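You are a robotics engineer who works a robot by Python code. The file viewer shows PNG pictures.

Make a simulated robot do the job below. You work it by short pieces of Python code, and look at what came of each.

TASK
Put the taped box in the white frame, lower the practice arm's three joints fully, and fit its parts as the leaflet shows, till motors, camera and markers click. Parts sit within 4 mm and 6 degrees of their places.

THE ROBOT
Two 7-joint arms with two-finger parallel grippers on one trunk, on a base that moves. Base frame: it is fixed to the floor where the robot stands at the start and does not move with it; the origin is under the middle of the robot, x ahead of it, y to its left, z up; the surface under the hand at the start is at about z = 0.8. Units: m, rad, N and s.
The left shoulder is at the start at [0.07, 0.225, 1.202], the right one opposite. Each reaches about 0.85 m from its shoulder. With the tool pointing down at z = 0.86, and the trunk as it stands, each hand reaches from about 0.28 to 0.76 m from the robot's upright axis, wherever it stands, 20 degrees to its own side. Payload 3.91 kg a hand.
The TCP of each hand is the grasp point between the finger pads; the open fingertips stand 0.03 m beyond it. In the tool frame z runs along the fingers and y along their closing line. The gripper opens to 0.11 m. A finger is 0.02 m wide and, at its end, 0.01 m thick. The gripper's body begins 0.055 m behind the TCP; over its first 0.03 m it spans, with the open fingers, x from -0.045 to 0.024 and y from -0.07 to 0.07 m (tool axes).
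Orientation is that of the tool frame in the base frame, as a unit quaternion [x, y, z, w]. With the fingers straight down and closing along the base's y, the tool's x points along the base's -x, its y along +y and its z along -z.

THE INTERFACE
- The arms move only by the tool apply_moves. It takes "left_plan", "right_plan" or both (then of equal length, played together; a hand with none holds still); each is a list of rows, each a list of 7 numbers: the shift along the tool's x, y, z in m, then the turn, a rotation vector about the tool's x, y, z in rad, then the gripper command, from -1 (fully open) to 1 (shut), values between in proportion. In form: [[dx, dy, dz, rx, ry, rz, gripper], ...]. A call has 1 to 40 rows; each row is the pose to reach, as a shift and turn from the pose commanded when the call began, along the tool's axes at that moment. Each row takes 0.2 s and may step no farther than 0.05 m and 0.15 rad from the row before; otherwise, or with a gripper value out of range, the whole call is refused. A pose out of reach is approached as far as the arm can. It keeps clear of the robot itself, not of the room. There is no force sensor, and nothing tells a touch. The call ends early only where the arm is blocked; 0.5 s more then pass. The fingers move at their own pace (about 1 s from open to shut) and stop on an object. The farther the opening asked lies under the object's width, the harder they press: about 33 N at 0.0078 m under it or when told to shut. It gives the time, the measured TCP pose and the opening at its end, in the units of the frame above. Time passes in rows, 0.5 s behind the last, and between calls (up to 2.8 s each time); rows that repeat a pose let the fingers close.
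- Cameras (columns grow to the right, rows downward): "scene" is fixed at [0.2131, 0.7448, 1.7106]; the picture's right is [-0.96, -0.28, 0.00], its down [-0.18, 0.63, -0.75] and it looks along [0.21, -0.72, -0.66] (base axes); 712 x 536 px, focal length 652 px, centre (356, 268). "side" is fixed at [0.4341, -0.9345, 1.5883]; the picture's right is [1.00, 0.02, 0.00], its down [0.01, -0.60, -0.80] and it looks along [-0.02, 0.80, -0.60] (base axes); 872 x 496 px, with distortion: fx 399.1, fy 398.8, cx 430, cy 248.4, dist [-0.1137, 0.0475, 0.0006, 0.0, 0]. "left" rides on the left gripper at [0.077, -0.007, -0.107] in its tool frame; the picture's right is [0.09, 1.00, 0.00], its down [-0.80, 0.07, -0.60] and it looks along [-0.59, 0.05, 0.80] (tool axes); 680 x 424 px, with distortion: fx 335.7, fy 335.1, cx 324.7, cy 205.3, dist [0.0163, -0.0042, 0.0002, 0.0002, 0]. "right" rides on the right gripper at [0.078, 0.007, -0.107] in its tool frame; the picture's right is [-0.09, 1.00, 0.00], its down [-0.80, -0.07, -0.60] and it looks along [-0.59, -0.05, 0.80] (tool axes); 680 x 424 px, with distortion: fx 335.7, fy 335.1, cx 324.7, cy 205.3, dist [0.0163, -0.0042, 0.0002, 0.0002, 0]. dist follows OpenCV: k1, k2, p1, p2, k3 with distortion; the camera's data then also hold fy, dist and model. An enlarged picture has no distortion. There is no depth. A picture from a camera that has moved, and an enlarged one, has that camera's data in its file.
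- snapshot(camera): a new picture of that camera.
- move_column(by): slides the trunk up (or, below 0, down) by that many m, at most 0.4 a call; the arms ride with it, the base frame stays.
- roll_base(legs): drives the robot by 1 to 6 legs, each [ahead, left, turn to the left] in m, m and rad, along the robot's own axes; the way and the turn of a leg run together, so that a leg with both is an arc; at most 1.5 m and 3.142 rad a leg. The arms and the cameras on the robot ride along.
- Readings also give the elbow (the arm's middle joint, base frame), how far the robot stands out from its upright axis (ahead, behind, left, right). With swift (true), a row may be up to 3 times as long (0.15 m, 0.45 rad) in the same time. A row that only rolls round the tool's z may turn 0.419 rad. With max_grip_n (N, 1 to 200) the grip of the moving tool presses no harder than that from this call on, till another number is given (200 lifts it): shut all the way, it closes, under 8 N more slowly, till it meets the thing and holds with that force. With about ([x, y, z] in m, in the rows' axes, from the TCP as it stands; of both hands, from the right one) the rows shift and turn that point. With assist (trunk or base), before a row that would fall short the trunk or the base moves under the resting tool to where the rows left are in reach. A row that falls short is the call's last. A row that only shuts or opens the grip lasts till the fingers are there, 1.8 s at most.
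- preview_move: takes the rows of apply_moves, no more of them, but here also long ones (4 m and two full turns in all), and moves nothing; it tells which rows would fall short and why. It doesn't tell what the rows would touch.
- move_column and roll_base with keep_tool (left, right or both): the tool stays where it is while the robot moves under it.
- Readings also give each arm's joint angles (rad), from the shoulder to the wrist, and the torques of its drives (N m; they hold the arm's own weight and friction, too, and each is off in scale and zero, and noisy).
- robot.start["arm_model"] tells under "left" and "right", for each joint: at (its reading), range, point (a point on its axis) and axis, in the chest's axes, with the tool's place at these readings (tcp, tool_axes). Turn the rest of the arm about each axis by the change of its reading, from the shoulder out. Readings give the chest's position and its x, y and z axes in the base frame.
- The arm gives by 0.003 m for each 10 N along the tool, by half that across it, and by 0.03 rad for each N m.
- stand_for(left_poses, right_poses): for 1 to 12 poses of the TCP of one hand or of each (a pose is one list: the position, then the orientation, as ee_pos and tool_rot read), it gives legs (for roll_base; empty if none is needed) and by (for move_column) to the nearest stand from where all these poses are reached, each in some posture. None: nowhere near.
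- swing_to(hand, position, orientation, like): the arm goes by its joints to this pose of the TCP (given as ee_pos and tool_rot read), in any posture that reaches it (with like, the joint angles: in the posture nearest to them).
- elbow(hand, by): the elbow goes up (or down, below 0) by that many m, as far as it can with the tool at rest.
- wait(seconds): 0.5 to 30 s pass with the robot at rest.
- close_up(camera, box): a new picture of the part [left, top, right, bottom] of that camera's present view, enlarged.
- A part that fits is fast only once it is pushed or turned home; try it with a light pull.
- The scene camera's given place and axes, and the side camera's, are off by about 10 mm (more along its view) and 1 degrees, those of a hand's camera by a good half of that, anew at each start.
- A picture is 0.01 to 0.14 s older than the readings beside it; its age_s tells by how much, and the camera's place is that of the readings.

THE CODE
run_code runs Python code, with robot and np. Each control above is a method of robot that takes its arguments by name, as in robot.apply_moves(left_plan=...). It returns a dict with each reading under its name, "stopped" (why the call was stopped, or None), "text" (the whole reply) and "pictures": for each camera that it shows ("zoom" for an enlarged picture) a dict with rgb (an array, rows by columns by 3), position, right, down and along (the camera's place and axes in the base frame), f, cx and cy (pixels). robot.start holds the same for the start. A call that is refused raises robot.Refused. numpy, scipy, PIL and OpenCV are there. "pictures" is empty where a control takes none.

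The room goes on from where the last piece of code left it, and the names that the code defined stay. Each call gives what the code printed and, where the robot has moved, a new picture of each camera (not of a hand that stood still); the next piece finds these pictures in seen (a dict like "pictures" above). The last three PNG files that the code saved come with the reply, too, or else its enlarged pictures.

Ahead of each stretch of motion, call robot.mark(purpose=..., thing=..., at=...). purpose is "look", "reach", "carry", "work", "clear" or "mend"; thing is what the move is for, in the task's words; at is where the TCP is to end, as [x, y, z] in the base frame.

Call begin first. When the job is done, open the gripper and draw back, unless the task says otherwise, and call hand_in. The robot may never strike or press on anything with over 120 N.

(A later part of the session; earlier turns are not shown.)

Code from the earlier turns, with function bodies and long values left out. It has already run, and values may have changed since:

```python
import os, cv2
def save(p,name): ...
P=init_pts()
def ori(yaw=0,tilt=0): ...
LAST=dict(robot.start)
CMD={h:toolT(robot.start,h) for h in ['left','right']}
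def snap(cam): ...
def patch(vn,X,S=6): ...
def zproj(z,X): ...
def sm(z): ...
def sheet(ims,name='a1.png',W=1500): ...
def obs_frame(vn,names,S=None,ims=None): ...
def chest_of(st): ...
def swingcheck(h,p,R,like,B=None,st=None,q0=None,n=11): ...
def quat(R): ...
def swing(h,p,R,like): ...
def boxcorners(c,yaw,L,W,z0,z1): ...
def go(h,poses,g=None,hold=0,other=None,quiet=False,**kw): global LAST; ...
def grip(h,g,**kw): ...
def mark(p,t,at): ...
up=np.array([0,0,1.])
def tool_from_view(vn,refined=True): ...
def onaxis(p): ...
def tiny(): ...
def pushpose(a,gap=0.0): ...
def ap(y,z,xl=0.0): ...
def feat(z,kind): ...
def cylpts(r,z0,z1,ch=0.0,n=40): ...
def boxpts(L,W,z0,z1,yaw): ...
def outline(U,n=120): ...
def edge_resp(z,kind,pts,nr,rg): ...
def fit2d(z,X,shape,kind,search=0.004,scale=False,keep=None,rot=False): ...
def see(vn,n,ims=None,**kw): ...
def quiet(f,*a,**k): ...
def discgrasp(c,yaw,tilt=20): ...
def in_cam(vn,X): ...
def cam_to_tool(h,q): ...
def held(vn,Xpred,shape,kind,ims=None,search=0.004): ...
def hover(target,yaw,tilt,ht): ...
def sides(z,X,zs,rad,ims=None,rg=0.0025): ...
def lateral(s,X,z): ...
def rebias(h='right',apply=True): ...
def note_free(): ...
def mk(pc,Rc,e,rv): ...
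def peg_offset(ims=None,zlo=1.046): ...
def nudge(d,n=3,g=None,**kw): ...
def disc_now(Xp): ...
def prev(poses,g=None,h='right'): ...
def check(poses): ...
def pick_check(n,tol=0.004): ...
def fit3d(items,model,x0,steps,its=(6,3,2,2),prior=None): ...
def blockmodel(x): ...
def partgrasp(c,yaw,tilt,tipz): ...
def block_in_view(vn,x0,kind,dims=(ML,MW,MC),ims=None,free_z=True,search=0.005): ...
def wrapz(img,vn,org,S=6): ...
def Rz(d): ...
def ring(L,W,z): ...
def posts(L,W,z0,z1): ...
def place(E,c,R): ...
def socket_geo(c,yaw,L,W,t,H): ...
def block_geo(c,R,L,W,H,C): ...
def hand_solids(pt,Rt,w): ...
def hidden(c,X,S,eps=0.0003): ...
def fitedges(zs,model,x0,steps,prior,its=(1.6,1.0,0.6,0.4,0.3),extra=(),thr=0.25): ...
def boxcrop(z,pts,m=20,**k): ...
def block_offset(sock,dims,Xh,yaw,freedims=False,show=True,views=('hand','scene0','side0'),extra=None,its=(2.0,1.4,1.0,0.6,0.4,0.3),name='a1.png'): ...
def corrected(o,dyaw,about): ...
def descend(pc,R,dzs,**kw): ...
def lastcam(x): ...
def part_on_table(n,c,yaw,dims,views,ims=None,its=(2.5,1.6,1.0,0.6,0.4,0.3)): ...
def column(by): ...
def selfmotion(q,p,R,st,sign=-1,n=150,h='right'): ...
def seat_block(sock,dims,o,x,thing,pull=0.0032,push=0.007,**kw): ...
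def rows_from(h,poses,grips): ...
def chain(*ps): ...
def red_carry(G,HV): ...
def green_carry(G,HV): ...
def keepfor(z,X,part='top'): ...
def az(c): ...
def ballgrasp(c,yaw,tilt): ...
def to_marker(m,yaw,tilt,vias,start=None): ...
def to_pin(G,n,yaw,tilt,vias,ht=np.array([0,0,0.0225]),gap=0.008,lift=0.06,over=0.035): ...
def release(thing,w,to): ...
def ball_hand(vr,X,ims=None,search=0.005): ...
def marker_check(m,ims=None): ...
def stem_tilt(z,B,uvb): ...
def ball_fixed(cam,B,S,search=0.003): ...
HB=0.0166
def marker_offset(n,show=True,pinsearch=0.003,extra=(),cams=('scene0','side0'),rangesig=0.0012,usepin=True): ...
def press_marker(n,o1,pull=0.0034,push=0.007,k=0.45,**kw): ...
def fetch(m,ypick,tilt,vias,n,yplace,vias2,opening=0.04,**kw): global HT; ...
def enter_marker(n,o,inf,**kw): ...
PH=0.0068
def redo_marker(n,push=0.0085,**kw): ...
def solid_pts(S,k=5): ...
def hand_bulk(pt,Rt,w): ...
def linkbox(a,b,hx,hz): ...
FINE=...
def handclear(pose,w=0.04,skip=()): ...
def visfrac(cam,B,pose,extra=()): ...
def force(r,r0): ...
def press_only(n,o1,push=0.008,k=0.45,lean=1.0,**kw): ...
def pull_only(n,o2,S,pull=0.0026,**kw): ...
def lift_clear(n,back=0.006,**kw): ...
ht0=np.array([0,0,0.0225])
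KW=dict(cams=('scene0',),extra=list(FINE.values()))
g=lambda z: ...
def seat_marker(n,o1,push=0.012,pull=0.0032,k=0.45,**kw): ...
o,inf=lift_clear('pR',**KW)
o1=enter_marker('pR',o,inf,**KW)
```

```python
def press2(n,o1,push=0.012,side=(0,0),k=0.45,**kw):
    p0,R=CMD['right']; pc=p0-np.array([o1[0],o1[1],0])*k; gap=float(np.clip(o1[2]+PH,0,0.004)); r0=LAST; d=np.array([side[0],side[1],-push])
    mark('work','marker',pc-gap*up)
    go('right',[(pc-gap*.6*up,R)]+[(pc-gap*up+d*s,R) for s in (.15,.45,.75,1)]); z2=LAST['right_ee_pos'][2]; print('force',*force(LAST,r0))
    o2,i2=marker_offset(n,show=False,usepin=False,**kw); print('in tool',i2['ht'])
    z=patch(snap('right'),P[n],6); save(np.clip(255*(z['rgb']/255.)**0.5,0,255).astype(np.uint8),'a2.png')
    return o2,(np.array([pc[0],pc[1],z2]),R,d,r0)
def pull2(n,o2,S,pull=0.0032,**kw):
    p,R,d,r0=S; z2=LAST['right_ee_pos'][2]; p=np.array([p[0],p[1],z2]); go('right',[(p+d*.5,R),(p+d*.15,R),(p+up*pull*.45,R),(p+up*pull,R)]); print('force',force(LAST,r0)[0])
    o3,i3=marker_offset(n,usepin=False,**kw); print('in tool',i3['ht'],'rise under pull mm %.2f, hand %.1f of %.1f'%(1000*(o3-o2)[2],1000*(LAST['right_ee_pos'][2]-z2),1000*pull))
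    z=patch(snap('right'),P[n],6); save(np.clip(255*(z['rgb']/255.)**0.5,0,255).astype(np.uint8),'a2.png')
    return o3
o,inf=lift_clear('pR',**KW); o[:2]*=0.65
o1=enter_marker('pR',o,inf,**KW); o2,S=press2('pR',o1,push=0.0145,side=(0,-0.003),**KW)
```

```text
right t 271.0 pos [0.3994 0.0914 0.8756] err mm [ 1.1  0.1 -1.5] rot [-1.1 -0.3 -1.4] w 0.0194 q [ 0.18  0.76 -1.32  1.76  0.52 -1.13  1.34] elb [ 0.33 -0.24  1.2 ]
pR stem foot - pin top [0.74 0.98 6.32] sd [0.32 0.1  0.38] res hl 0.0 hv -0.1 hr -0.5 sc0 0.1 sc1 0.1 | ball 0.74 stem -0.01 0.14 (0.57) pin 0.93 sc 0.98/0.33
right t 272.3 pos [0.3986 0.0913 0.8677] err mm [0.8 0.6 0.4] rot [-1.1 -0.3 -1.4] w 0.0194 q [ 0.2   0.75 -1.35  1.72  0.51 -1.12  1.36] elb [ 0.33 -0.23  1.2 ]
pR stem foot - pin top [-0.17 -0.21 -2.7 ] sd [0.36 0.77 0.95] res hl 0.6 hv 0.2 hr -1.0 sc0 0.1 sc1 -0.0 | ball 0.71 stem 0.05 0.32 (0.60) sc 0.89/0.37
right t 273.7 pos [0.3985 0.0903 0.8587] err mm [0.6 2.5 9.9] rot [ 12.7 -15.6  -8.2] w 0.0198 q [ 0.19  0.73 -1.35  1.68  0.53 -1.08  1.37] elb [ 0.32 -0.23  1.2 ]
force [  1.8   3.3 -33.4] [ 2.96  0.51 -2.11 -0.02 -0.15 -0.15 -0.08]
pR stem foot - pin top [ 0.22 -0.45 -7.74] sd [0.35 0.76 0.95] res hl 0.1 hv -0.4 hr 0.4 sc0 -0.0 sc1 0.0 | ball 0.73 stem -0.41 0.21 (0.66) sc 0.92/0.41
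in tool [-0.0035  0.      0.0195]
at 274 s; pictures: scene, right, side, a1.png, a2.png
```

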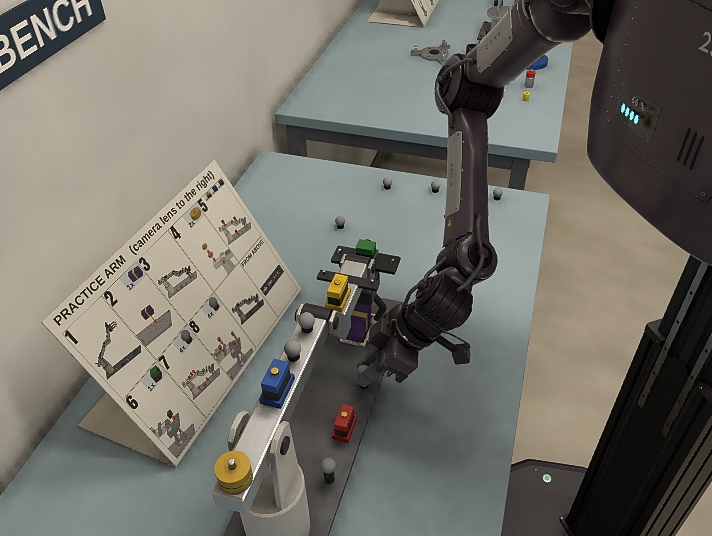

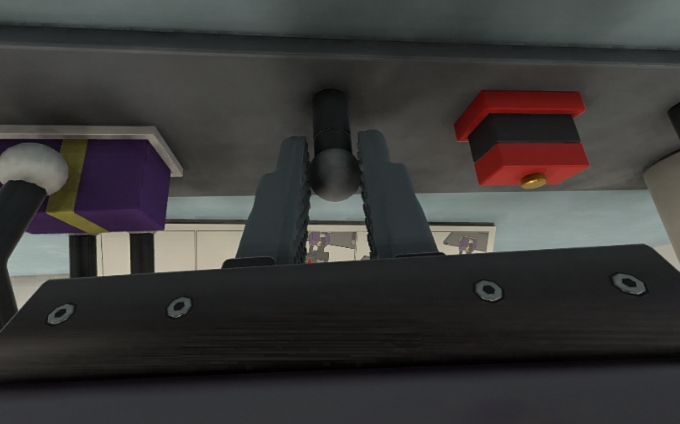

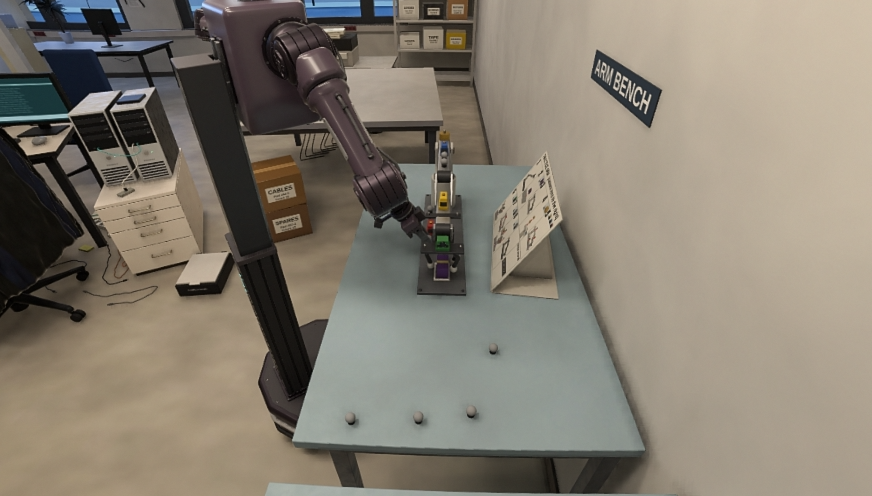

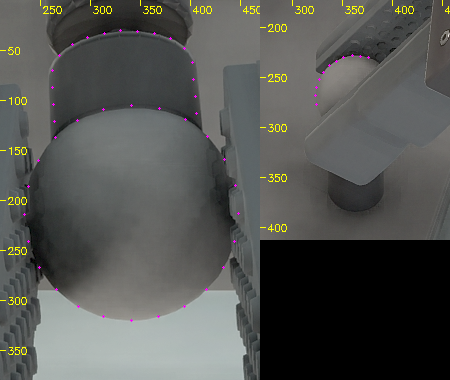

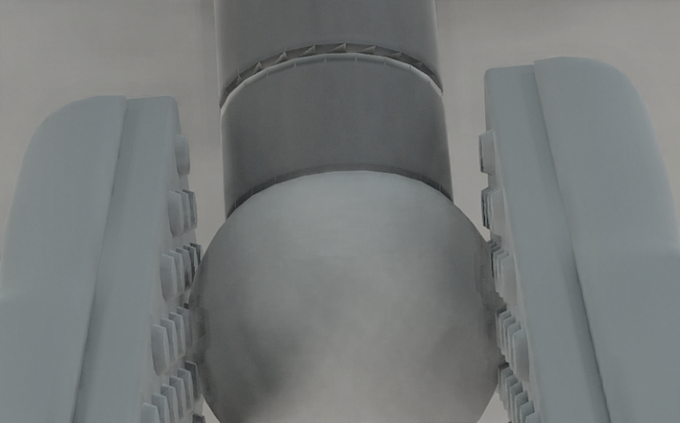

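```python
HT=np.array([-0.0035,0,0.0195])
o3=pull2('pR',o2,S,**KW)
```

```text
right t 274.7 pos [0.3987 0.0904 0.8588] err mm [ 0.8 -0.4 -3.1] rot [ 1.3 -0.1 -2.7] w 0.0197 q [ 0.18  0.74 -1.34  1.7   0.5  -1.1   1.36] elb [ 0.32 -0.23  1.2 ]
force [-1.2 -1.3  5.6]
pR stem foot - pin top [ 0.29 -0.41 -7.65] sd [0.35 0.76 0.95] res hl -0.9 hv 0.4 hr 0.6 sc0 -0.1 sc1 -0.0 | ball 0.70 stem 0.45 0.23 (0.62) sc 0.94/0.42
in tool [-0.0037  0.      0.0193] rise under pull mm 0.09, hand 0.1 of 3.2
at 275 s; pictures: scene, side, a1.png, a2.png
```

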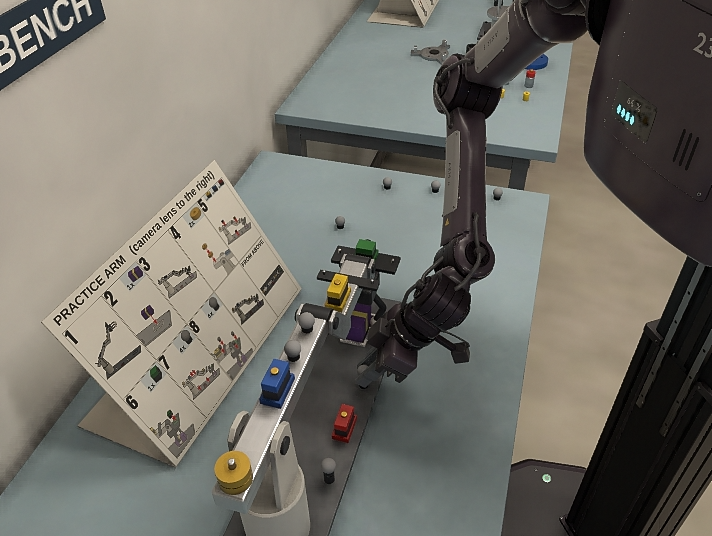

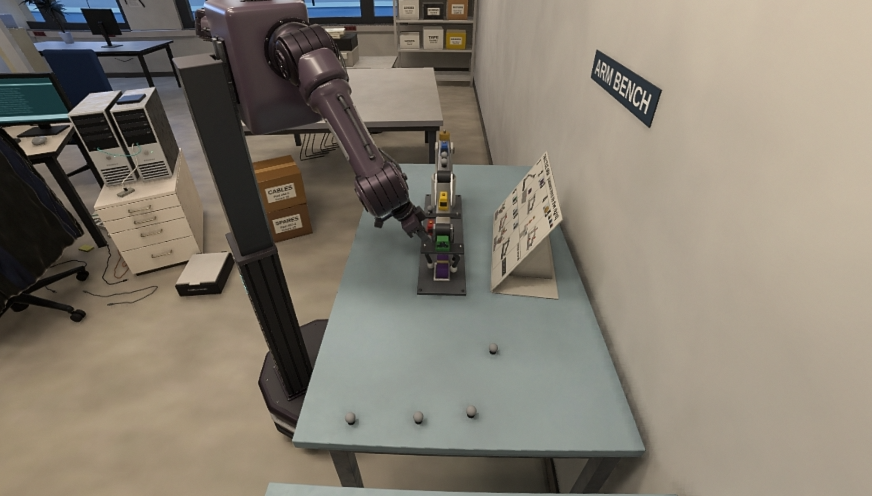

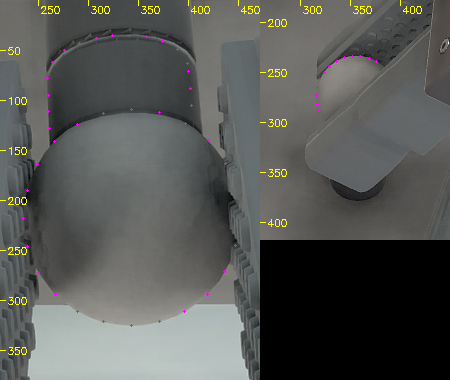

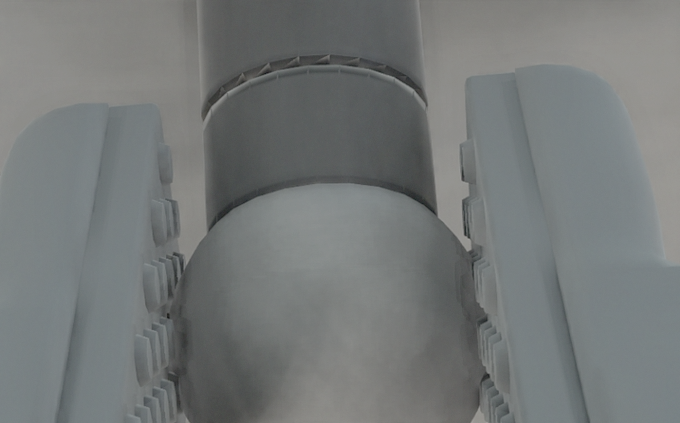

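```python
FINE['mkR']=(P['pR']+0.0*up,np.array([0.011,0.011,0.021]),np.eye(3))
for n in ('U1','U2'): FINE['mk'+n]=(P[n]+0.008*up,np.array([0.011,0.011,0.014]),np.eye(3))
def pinvis(n,hv):
    c=hv[0]+hv[1]@[0.078,0.007,-0.107]; X=P[n]+np.array([[0,0,-0.001],[0,0,-0.003],[0,0,-0.006]]); return int((~hidden(c,X,[FINE[k] for k in('grn','yel','wrist')],eps=0.001)).sum())
for n,skip in (('cbF',('bar',)),('cbN',('bar',)),('ppF',('plate',)),('ppN',('plate',))):
  for tilt in (15,20):
    for yaw in (-30,0,30,45,60,75,90):
        seat=hover(P[n]+up*(HB-0.0085),yaw,tilt,ht0); hv=hover(P[n]+up*(HB+0.009),yaw,tilt,ht0); B=P[n]+up*(HB+0.009)
        print(n,tilt,yaw,handclear(seat,0.034,skip),'sc',*visfrac('scene0',B,hv,FINE.values()),'sd',*visfrac('side0',B,hv,FINE.values()),'pin',pinvis(n,hv))
```

```text
cbF 15 -30 (0.002, 'fore') sc 0.27 0.29 sd 0.33 0.46 pin 3
cbF 15 0 (0.004, 'wrist') sc 0.0 0.0 sd 0.0 0.0 pin 3
cbF 15 30 (0.001, 'yel') sc 0.23 0.37 sd 0.27 0.39 pin 3
cbF 15 45 (0.002, 'fore') sc 0.34 0.46 sd 0.34 0.39 pin 3
cbF 15 60 (0.0, 'yel') sc 0.42 0.46 sd 0.38 0.23 pin 3
cbF 15 75 (0.002, 'fore') sc 0.41 0.28 sd 0.48 0.19 pin 3
cbF 15 90 (0.002, 'fore') sc 0.47 0.22 sd 0.29 0.14 pin 3
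cbF 20 -30 (0.002, 'fore') sc 0.26 0.28 sd 0.36 0.46 pin 3
cbF 20 0 (0.005, 'wrist') sc 0.0 0.0 sd 0.06 0.1 pin 3
cbF 20 30 (0.0, 'yel') sc 0.27 0.38 sd 0.23 0.34 pin 3
cbF 20 45 (0.001, 'fore') sc 0.37 0.46 sd 0.31 0.37 pin 3
cbF 20 60 (0.001, 'fore') sc 0.43 0.45 sd 0.36 0.23 pin 3
cbF 20 75 (0.001, 'fore') sc 0.42 0.28 sd 0.47 0.18 pin 3
cbF 20 90 (0.001, 'fore') sc 0.48 0.22 sd 0.0 0.0 pin 3
cbN 15 -30 (0.0, 'yel') sc 0.26 0.33 sd 0.37 0.47 pin 3
cbN 15 0 (0.006, 'wrist') sc 0.0 0.0 sd 0.08 0.15 pin 3
cbN 15 30 (0.003, 'wrist') sc 0.28 0.41 sd 0.21 0.33 pin 3
cbN 15 45 (0.004, 'fore') sc 0.39 0.48 sd 0.36 0.47 pin 3
cbN 15 60 (0.002, 'fore') sc 0.39 0.36 sd 0.34 0.25 pin 3
cbN 15 75 (0.002, 'fore') sc 0.42 0.24 sd 0.43 0.18 pin 3
cbN 15 90 (0.002, 'fore') sc 0.5 0.21 sd 0.3 0.15 pin 3
cbN 20 -30 (0.001, 'yel') sc 0.26 0.33 sd 0.39 0.48 pin 3
cbN 20 0 (0.006, 'wrist') sc 0.0 0.0 sd 0.13 0.23 pin 3
cbN 20 30 (0.003, 'wrist') sc 0.31 0.42 sd 0.18 0.27 pin 3
cbN 20 45 (0.004, 'fore') sc 0.41 0.48 sd 0.33 0.43 pin 3
cbN 20 60 (0.001, 'fore') sc 0.4 0.36 sd 0.31 0.24 pin 3
cbN 20 75 (0.001, 'fore') sc 0.43 0.24 sd 0.42 0.18 pin 3
cbN 20 90 (0.001, 'fore') sc 0.49 0.2 sd 0.0 0.0 pin 3
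ppF 15 -30 (0.003, 'grn') sc 0.27 0.3 sd 0.33 0.46 pin 3
ppF 15 0 (0.001, 'wrist') sc 0.0 0.0 sd 0.0 0.0 pin 3
ppF 15 30 (0.002, 'grn') sc 0.23 0.37 sd 0.26 0.38 pin 3
ppF 15 45 (-0.002, 'grn') sc 0.36 0.47 sd 0.3 0.33 pin 3
ppF 15 60 (-0.009, 'grn') sc 0.42 0.45 sd 0.37 0.22 pin 3
ppF 15 75 (-0.009, 'grn') sc 0.42 0.28 sd 0.48 0.19 pin 3
ppF 15 90 (-0.007, 'grn') sc 0.48 0.21 sd 0.06 0.0 pin 3
ppF 20 -30 (0.002, 'grn') sc 0.26 0.3 sd 0.36 0.46 pin 3
ppF 20 0 (-0.001, 'wrist') sc 0.0 0.0 sd 0.07 0.12 pin 3
ppF 20 30 (0.001, 'grn') sc 0.27 0.38 sd 0.2 0.29 pin 3
ppF 20 45 (-0.003, 'grn') sc 0.38 0.47 sd 0.27 0.3 pin 3
ppF 20 60 (-0.009, 'grn') sc 0.44 0.45 sd 0.34 0.22 pin 3
ppF 20 75 (-0.009, 'grn') sc 0.42 0.28 sd 0.44 0.16 pin 3
ppF 20 90 (-0.007, 'grn') sc 0.48 0.21 sd 0.0 0.0 pin 3
ppN 15 -30 (0.002, 'wrist') sc 0.27 0.36 sd 0.39 0.48 pin 3
ppN 15 0 (0.007, 'wrist') sc 0.0 0.0 sd 0.13 0.24 pin 3
ppN 15 30 (0.003, 'grn') sc 0.3 0.43 sd 0.19 0.3 pin 3
ppN 15 45 (-0.001, 'grn') sc 0.4 0.48 sd 0.33 0.44 pin 3
ppN 15 60 (-0.004, 'grn') sc 0.39 0.34 sd 0.33 0.26 pin 3
ppN 15 75 (-0.005, 'grn') sc 0.43 0.24 sd 0.44 0.2 pin 3
ppN 15 90 (-0.007, 'grn') sc 0.51 0.22 sd 0.08 0.0 pin 3
ppN 20 -30 (0.002, 'wrist') sc 0.27 0.36 sd 0.4 0.48 pin 3
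ppN 20 0 (0.006, 'wrist') sc 0.0 0.0 sd 0.17 0.27 pin 3
ppN 20 30 (0.003, 'grn') sc 0.32 0.43 sd 0.12 0.18 pin 3
ppN 20 45 (-0.001, 'grn') sc 0.42 0.48 sd 0.3 0.4 pin 3
ppN 20 60 (-0.003, 'grn') sc 0.4 0.34 sd 0.3 0.25 pin 3
ppN 20 75 (-0.005, 'grn') sc 0.44 0.24 sd 0.42 0.2 pin 3
ppN 20 90 (-0.007, 'grn') sc 0.52 0.23 sd 0.0 0.0 pin 3
at 275 s; pictures: none, as the robot has not moved
```

```python
def drawbox(img,z,b,col):
    c,h,Rb=b; C=np.array([[i,j,k] for i in(-1,1) for j in(-1,1) for k in(-1,1)]); U=zproj(z,np.array(c)+(C*h)@np.array(Rb).T)
    for i in range(8):
        for j in range(i):
            if np.abs(C[i]-C[j]).sum()==2: cv2.line(img,tuple(np.round(U[i]).astype(int).tolist()),tuple(np.round(U[j]).astype(int).tolist()),col,1,cv2.LINE_AA)
ims=[]
for cam in('scene0','side0'):
    z=patch(cam,np.array([0.452,-0.02,0.965]),6); im=g(z); ims.append(im.copy())
    for k,col in(('fore',(255,0,0)),('wrist',(0,255,255)),('bar',(255,0,255)),('plate',(255,0,255)),('grn',(255,255,0)),('yel',(0,0,255))): drawbox(im,z,FINE[k],col)
    for n in('cbF','cbN','ppF','ppN'): cv2.circle(im,tuple(np.round(zproj(z,P[n])[0]).astype(int).tolist()),2,(255,0,0),-1)
    ims.append(im)
sheet(ims,W=1800)
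```

```text
at 275 s; pictures: a1.png
```

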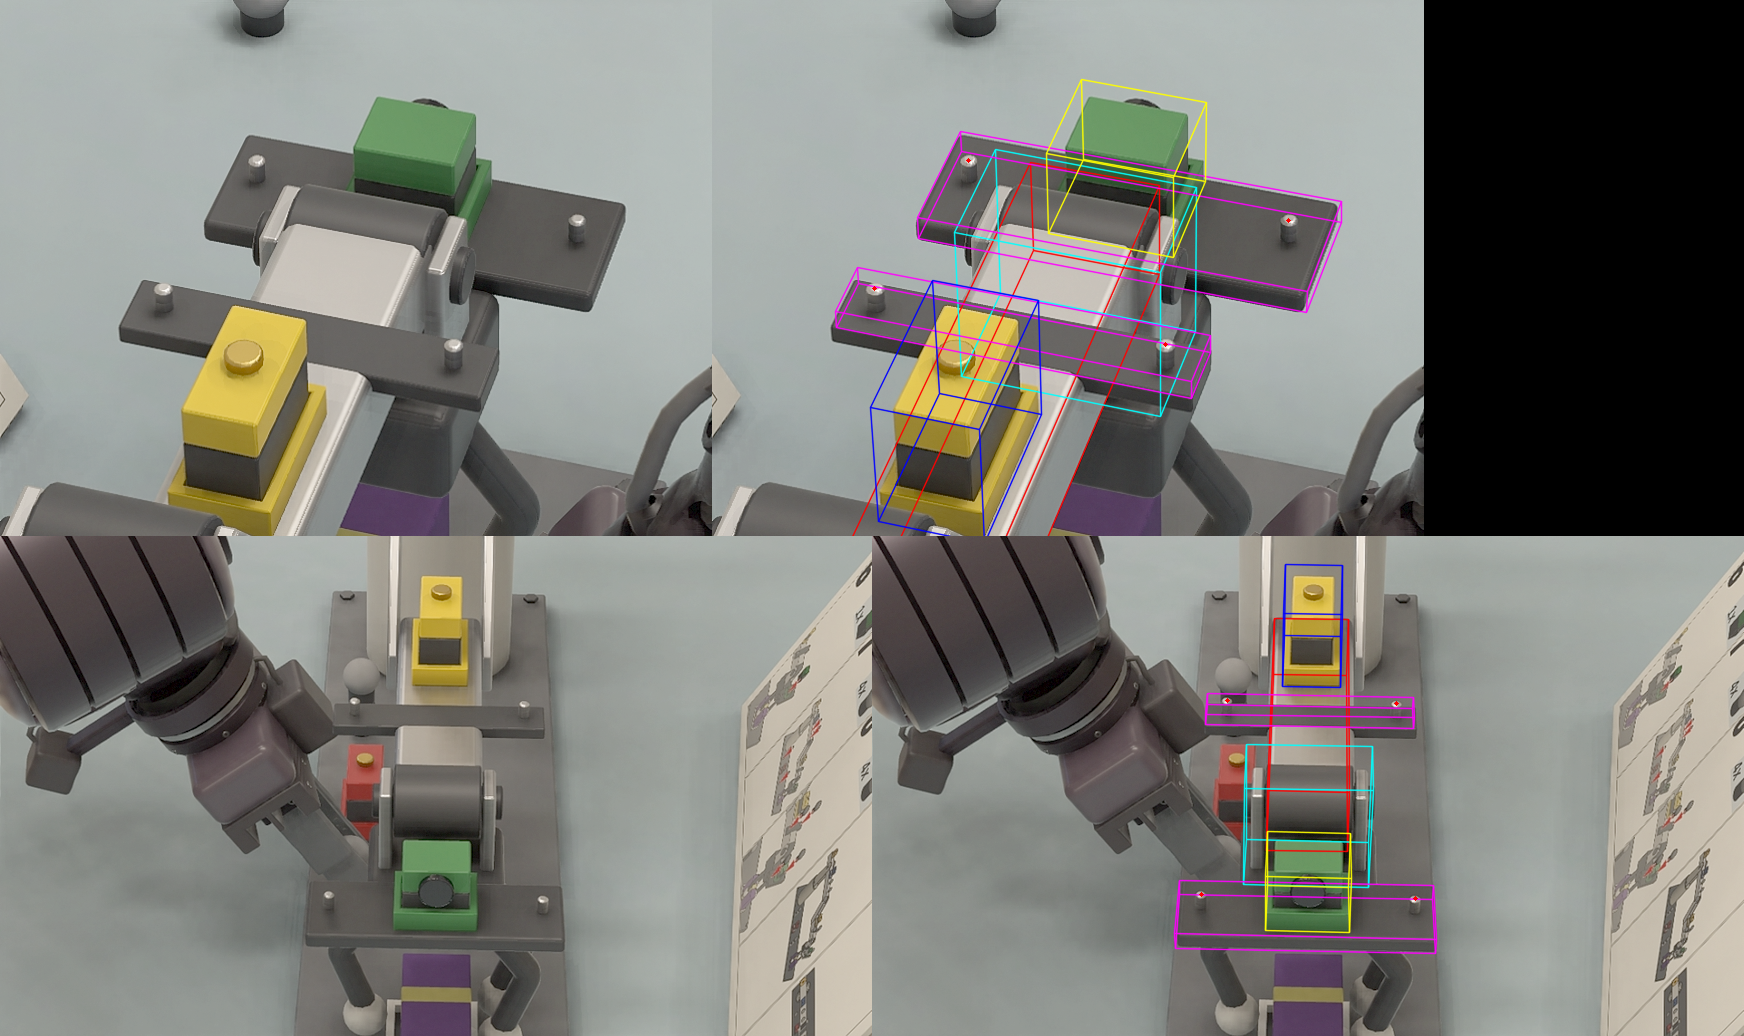

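```python
Ra=np.array(FINE['bar'][2])
def setbox(k,c,h): FINE[k]=(np.array(c),np.array(h),Ra)
setbox('fore',[0.453,0.033,0.958],[0.018,0.077,0.016]); setbox('wrist',[0.452,-0.027,0.952],[0.028,0.017,0.023]); setbox('bar',[0.4535,0.0225,0.9763],[0.049,0.009,0.003])
setbox('grn',[0.4518,-0.0775,0.9535],[0.0158,0.0135,0.015]); setbox('grns',[0.4518,-0.0775,0.944],[0.019,0.017,0.005]); setbox('yel',[0.454,0.073,0.996],[0.011,0.021,0.02]); setbox('yels',[0.454,0.073,0.979],[0.014,0.024,0.006])
ims=[]
for cam in('scene0','side0'):
    z=patch(cam,np.array([0.452,-0.02,0.965]),6); im=g(z)
    for k,col in(('fore',(255,0,0)),('wrist',(0,255,255)),('bar',(255,0,255)),('grn',(255,255,0)),('grns',(255,255,0)),('yel',(0,0,255))): drawbox(im,z,FINE[k],col)
    ims.append(im)
sheet(ims,W=1800)
for n,skip,yaws in (('cbF',('bar',),(45,60,75)),('cbN',('bar',),(45,60,75)),('ppF',('plate',),(-30,15,25,35,45)),('ppN',('plate',),(-30,15,25,35,45))):
  for tilt in (15,20):
    print(n,tilt,[(yaw,handclear(hover(P[n]+up*(HB-0.0088),yaw,tilt,ht0),0.031,skip)) for yaw in yaws])
p0,R=CMD['right']; tilt=18
for m,ypick,yplace in [('mH',30,60),('mH',45,60),('mH',15,55)]:
    vias=[(p0-R[:,2]*0.03+[-0.006,0,0.0],R),(np.array([0.325,0.045,0.90]),ori(12,31)),(np.array([0.335,-0.16,0.90]),ori((12+ypick)/2,25)),(np.array([0.48,-0.29,0.895]),ori(ypick,tilt))]
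    G,pa=to_marker(m,ypick,tilt,vias)
    v2=[(np.array([0.53,-0.16,1.03]),ori((yplace+ypick)/2,tilt))]
    HV,pb=to_pin(G,'cbF',yplace,tilt,v2,gap=0.009,lift=0.05,over=0.03)
    t=chain(pa,pb)
    print(m,ypick,yplace,len(pa),len(pb),t[:200].replace('\n',' '),min(handclear(p,0.04,skip=('mkR',)) for p in pa),min(handclear(p,0.02) for p in pb)); check(pa+pb)
```

```text
cbF 15 [(45, (0.007, 'yel')), (60, (0.006, 'yel')), (75, (0.008, 'fore'))]
cbF 20 [(45, (0.007, 'yel')), (60, (0.006, 'yel')), (75, (0.008, 'fore'))]
cbN 15 [(45, (0.01, 'fore')), (60, (0.008, 'fore')), (75, (0.008, 'fore'))]
cbN 20 [(45, (0.01, 'fore')), (60, (0.008, 'fore')), (75, (0.008, 'fore'))]
ppF 15 [(-30, (0.007, 'grn')), (15, (0.004, 'wrist')), (25, (0.005, 'wrist')), (35, (0.004, 'grn')), (45, (0.001, 'grn'))]
ppF 20 [(-30, (0.006, 'grn')), (15, (0.004, 'wrist')), (25, (0.004, 'wrist')), (35, (0.004, 'grn')), (45, (0.001, 'grn'))]
ppN 15 [(-30, (0.004, 'grns')), (15, (0.01, 'grns')), (25, (0.006, 'grns')), (35, (0.002, 'grns')), (45, (0.0, 'grns'))]
ppN 20 [(-30, (0.004, 'grns')), (15, (0.01, 'grns')), (25, (0.005, 'grns')), (35, (0.002, 'grns')), (45, (0.0, 'grns'))]
mH 30 60 17 13 every row is in reach (0.034, 'elb') (0.013, 'yel')
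min margin 0.41 max err 0.0000 min clear 0.029 hand [ 0.49  1.38 -0.94  2.04 -0.91 -0.36  1.56]
mH 45 60 18 14 every row is in reach (0.033, 'elb') (0.013, 'yel')
min margin 0.41 max err 0.0000 min clear 0.029 hand [ 0.51  1.38 -0.96  2.04 -0.91 -0.36  1.57]
mH 15 55 17 13 every row is in reach (0.034, 'elb') (0.014, 'yel')
min margin 0.40 max err 0.0000 min clear 0.029 hand [ 0.47  1.37 -0.92  2.05 -0.92 -0.4   1.66]
at 275 s; pictures: scene, side, a1.png
```

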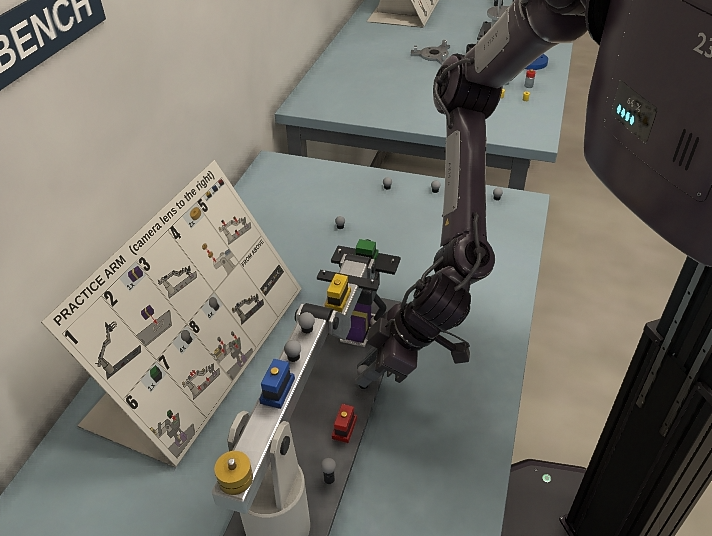

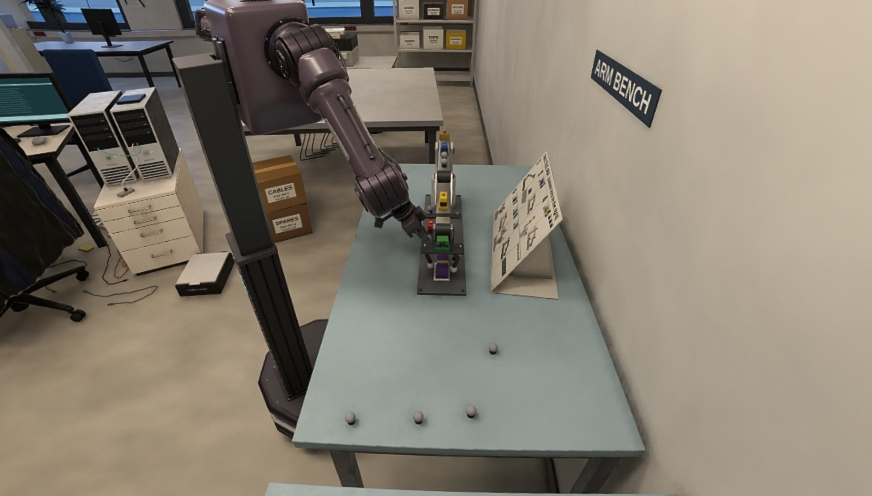

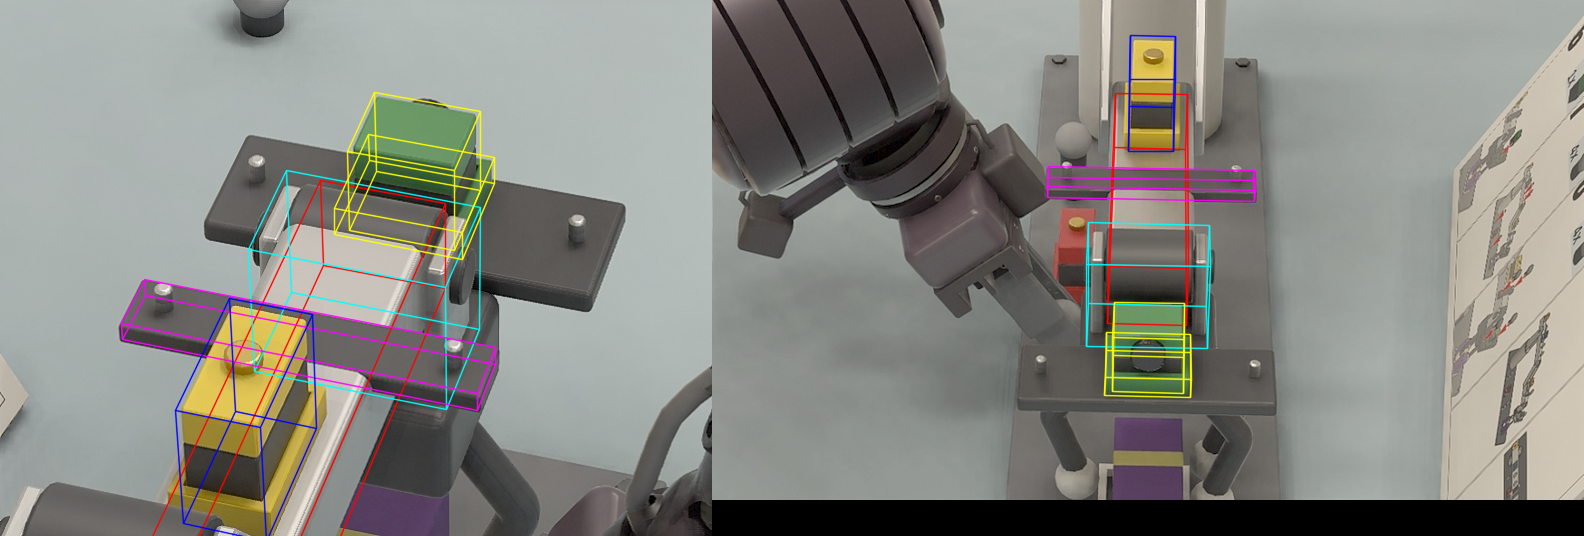

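```python
tilt=18; ypick=45; yplace=72
vias=[(p0-R[:,2]*0.03+[-0.006,0,0.0],R),(np.array([0.325,0.045,0.90]),ori(12,31)),(np.array([0.335,-0.16,0.90]),ori(28,25)),(np.array([0.48,-0.29,0.895]),ori(ypick,tilt))]
v2=[(np.array([0.53,-0.16,1.03]),ori(60,tilt))]
fetch('mH',ypick,tilt,vias,'cbF',yplace,v2,lift=0.05,over=0.03)
KW=dict(extra=[v for k,v in FINE.items() if k not in('bar','plate')])
o,inf=marker_offset('cbF',**KW)
```

```text
right t 275.5 pos [0.3971 0.0913 0.8618] err mm [-0.8  0.5 -0.1] rot [ 0.4  4.3 -0.9] w 0.0397 q [ 0.18  0.74 -1.33  1.7   0.5  -1.1   1.36] elb [ 0.32 -0.23  1.2 ]
hand sprang 3.0 mm
right t 280.1 pos [ 0.571  -0.3212  0.8358] err mm [ 0.7 -1.6 -0.9] rot [-4.6  1.5 -0.7] w 0.0397 q [ 0.27  1.3  -1.47  1.   -0.07  0.36  1.36] elb [ 0.36 -0.32  1.33]
mH seen off map by [-0.6  1.4 -0.1] inl 0.97 in tool [-0.001   0.0002  0.0221]
right t 284.2 pos [0.4905 0.0137 1.035 ] err mm [-0.7 -0.8  2.5] rot [-1.1 -1.9  0.5] w 0.0193 q [ 0.63  1.42 -1.1   2.04 -0.88 -0.26  1.36] elb [ 0.38 -0.32  1.39]
cbF stem foot - pin top [-1.08 -1.88 10.74] sd [0.13 0.25 0.26] res hl 0.0 hv 0.0 hr 0.0 sc0 0.0 sc1 0.0 si0 0.7 si1 -0.1 | ball 0.78 stem 0.05 0.39 (0.50) pin 1.00 sc 0.96/0.36 si 0.86/0.46
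at 284 s; pictures: scene, right, side, a1.png
```

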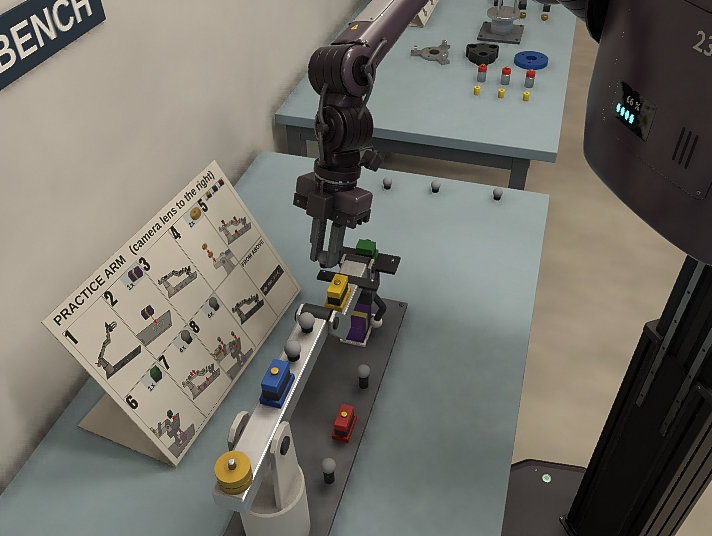

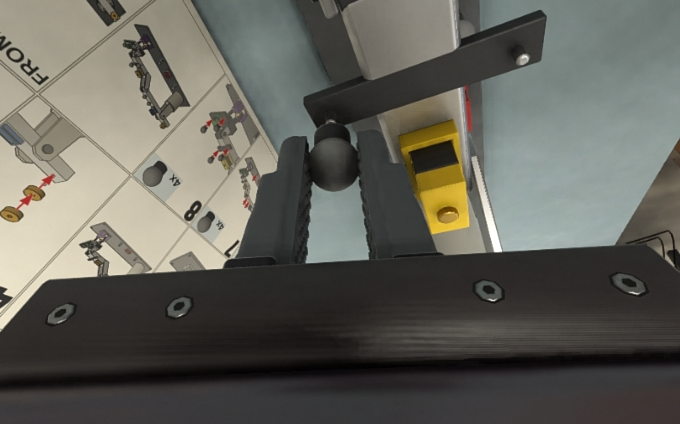

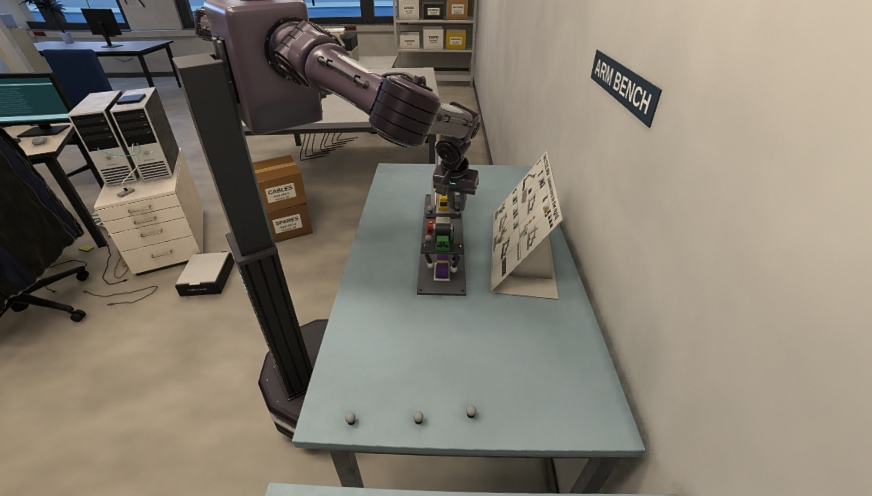

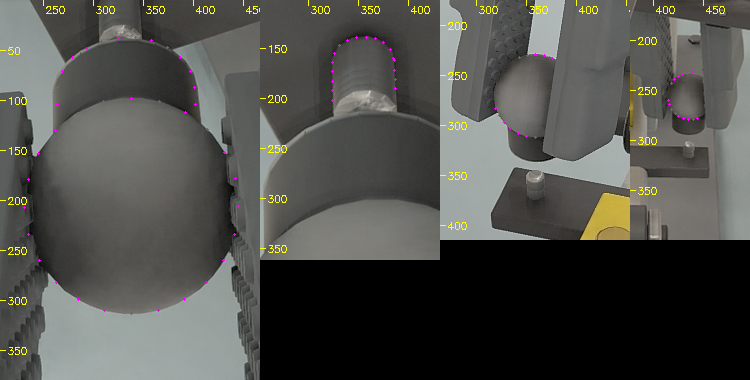

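```python
o1=enter_marker('cbF',o,inf,**KW); o2,S=press2('cbF',o1,push=0.012,side=(0,-0.001),**KW)
```

```text
cbF stem foot - pin top [0.17 0.83 4.81] sd [0.13 0.25 0.27] res hl -0.0 hv 0.0 hr -0.4 sc0 0.1 sc1 0.0 si0 0.2 si1 0.0 | ball 0.79 stem 0.05 0.39 (0.57) pin 0.98 sc 0.95/0.36 si 0.71/0.44
right t 286.2 pos [0.4921 0.0165 1.0244] err mm [0.  1.  4.9] rot [-2.1 -7.8  2.3] w 0.0193 q [ 0.62  1.39 -1.11  2.01 -0.86 -0.28  1.34] elb [ 0.38 -0.32  1.38]
cbF stem foot - pin top [-0.    1.04  0.35] sd [0.33 0.39 0.34] res hl 0.6 hv 0.2 hr 0.1 sc0 -0.0 sc1 0.0 si0 0.1 si1 -0.1 | ball 0.78 stem 0.08 0.38 (0.62) sc 0.98/0.38 si 0.85/0.43
Traceback (most recent call last):
  File "code126", line 1, in <module>
    o1=enter_marker('cbF',o,inf,**KW); o2,S=press2('cbF',o1,push=0.012,side=(0,-0.001),**KW)
  File "code91", line 22, in enter_marker
    if o1[2]>-0.0018 or np.abs(inf1['stem']).max()>1.0: raise RuntimeError('did not slide on')
                                                        ^^^^^^^^^^^^^^^^^^^^^^^^^^^^^^^^^^^^^^
RuntimeError: did not slide on
at 286 s; pictures: scene, right, side, a1.png
```

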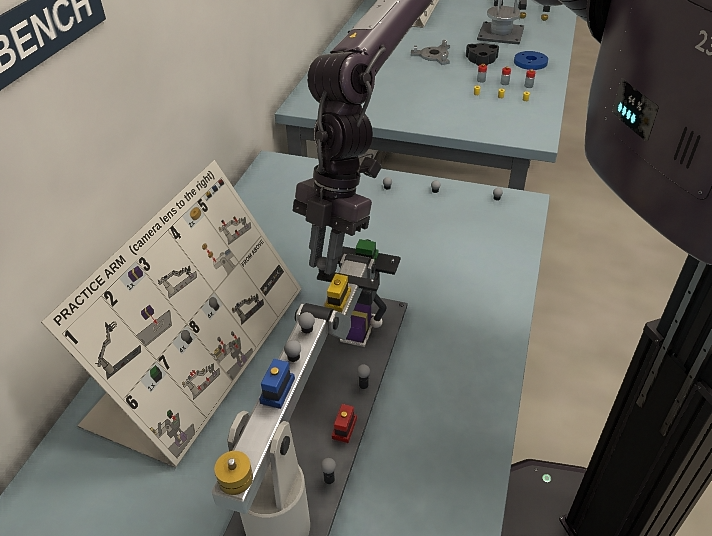

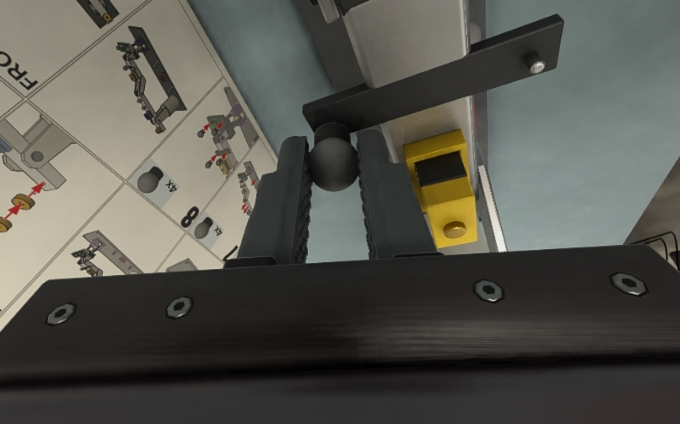

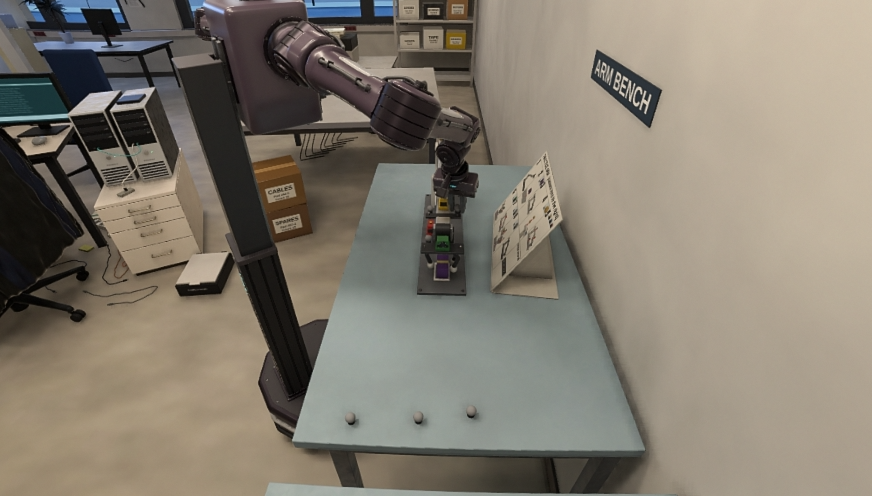

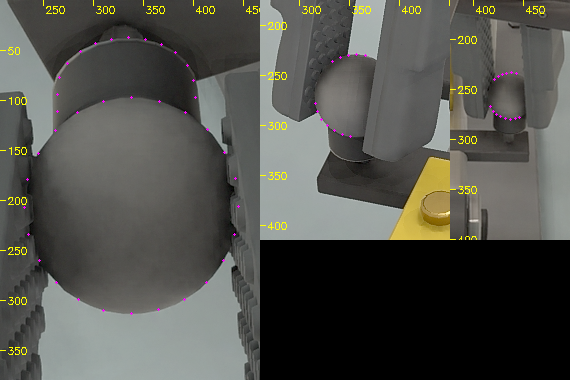

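```python
p0,R=CMD['right']; mark('mend','marker',p0+[0,-0.001,0])
go('right',[(p0+np.array(d),R) for d in ([0,-0.0003,0.004],[0,-0.0012,0.0047],[0,-0.0012,0.004],[0,-0.001,0.0025],[0,-0.001,0.001])])
o1,inf1=marker_offset('cbF',usepin=False,**KW)
```

```text
right t 287.7 pos [0.4922 0.0147 1.0208] err mm [0.1 0.2 0.3] rot [-2.3 -0.3  0.6] w 0.0193 q [ 0.61  1.4  -1.11  2.   -0.86 -0.27  1.34] elb [ 0.38 -0.32  1.38]
cbF stem foot - pin top [-0.16  0.05 -2.14] sd [0.46 0.86 0.83] res hl -0.3 hv 0.2 hr -0.4 sc0 0.0 sc1 0.0 | ball 0.77 stem -0.02 0.37 (0.62) sc 0.96/0.38 si 0.58/0.43
at 288 s; pictures: scene, right, side, a1.png
```

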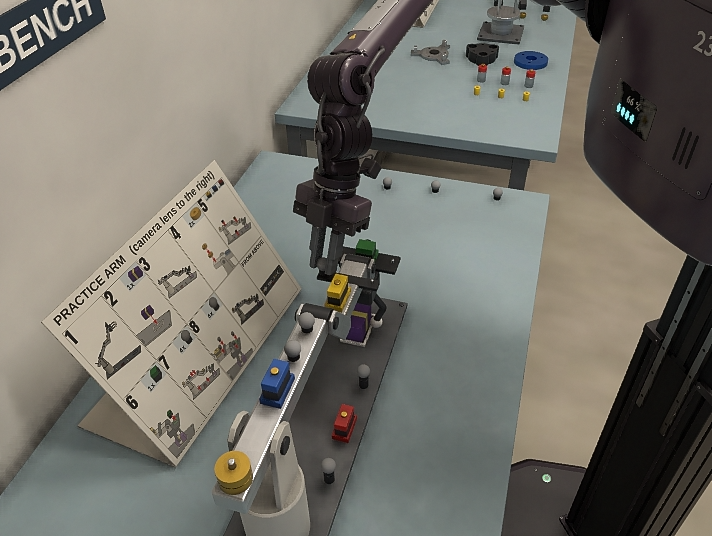

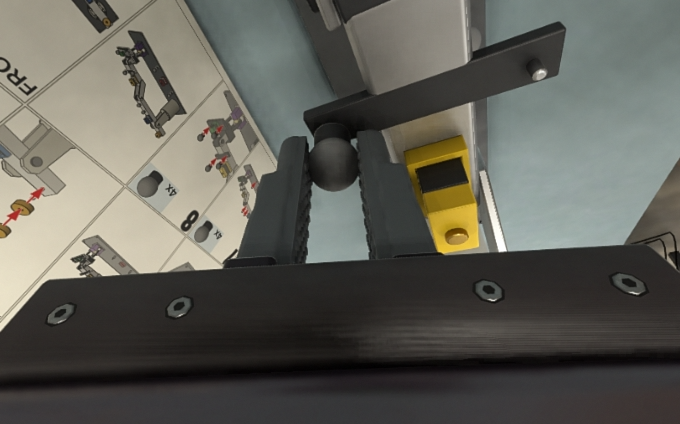

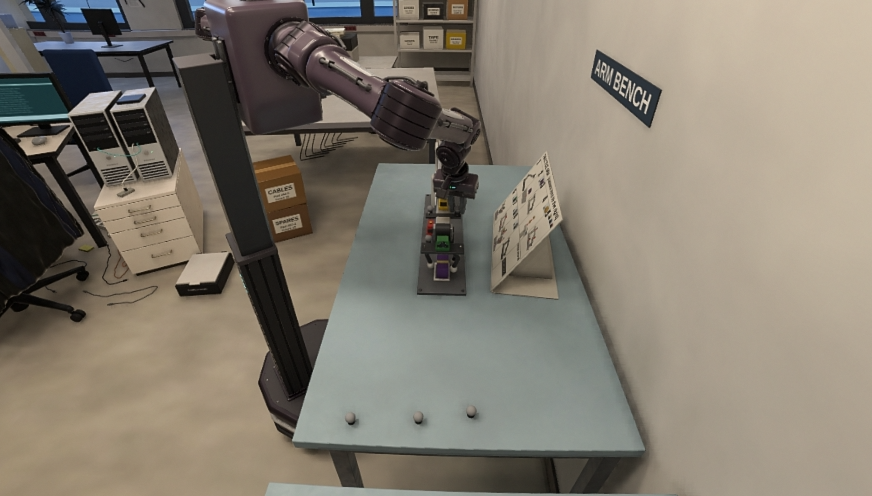

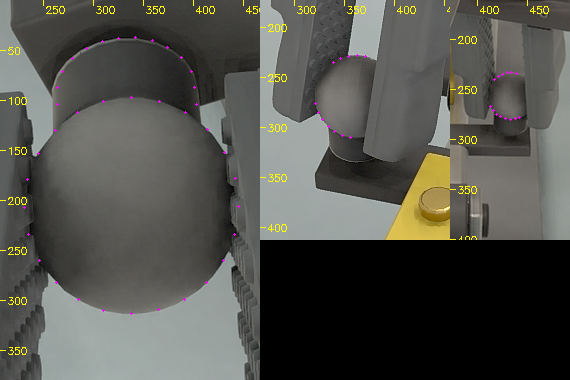

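```python
o2,S=press2('cbF',o1,push=0.012,side=(0,-0.0005),**KW); HT=HT*0+tool_from_view(snap('right'))[1].T@np.zeros(3)+HT
o3=pull2('cbF',o2,S,pull=0.003,**KW)
```

```text
right t 288.9 pos [0.4917 0.015  1.0162] err mm [-0.5  1.  11.7] rot [ 8.3 -7.6 -0.4] w 0.0193 q [ 0.6   1.39 -1.11  1.98 -0.83 -0.27  1.31] elb [ 0.38 -0.32  1.38]
force [  2.    2.6 -27.8] [ 3.1   0.61 -2.46  0.13  0.13  0.04 -0.03]
cbF stem foot - pin top [-0.47  0.56 -6.71] sd [0.46 0.86 0.83] res hl -1.1 hv 0.7 hr -0.9 sc0 0.1 sc1 0.0 | ball 0.83 stem 0.58 0.09 (0.70) sc 0.93/0.38 si 0.57/0.42
in tool [-0.0006 -0.0002  0.0227]
right t 290.5 pos [0.4911 0.0154 1.0206] err mm [-1.1  0.9  1.4] rot [-2.7 -2.6 -2.6] w 0.0193 q [ 0.61  1.4  -1.1   2.   -0.85 -0.28  1.33] elb [ 0.38 -0.32  1.38]
force [-0.5 -0.8  1.2]
cbF stem foot - pin top [ 0.12 -0.64 -3.88] sd [0.33 0.39 0.34] res hl 0.4 hv 1.1 hr 0.1 sc0 0.1 sc1 0.0 si0 0.4 si1 -0.1 | ball 0.80 stem 0.15 0.42 (0.62) sc 0.91/0.38 si 0.84/0.43
in tool [-0.0006 -0.0002  0.0227] rise under pull mm 2.83, hand 4.4 of 3.0
at 291 s; pictures: scene, side, a1.png, a2.png
```

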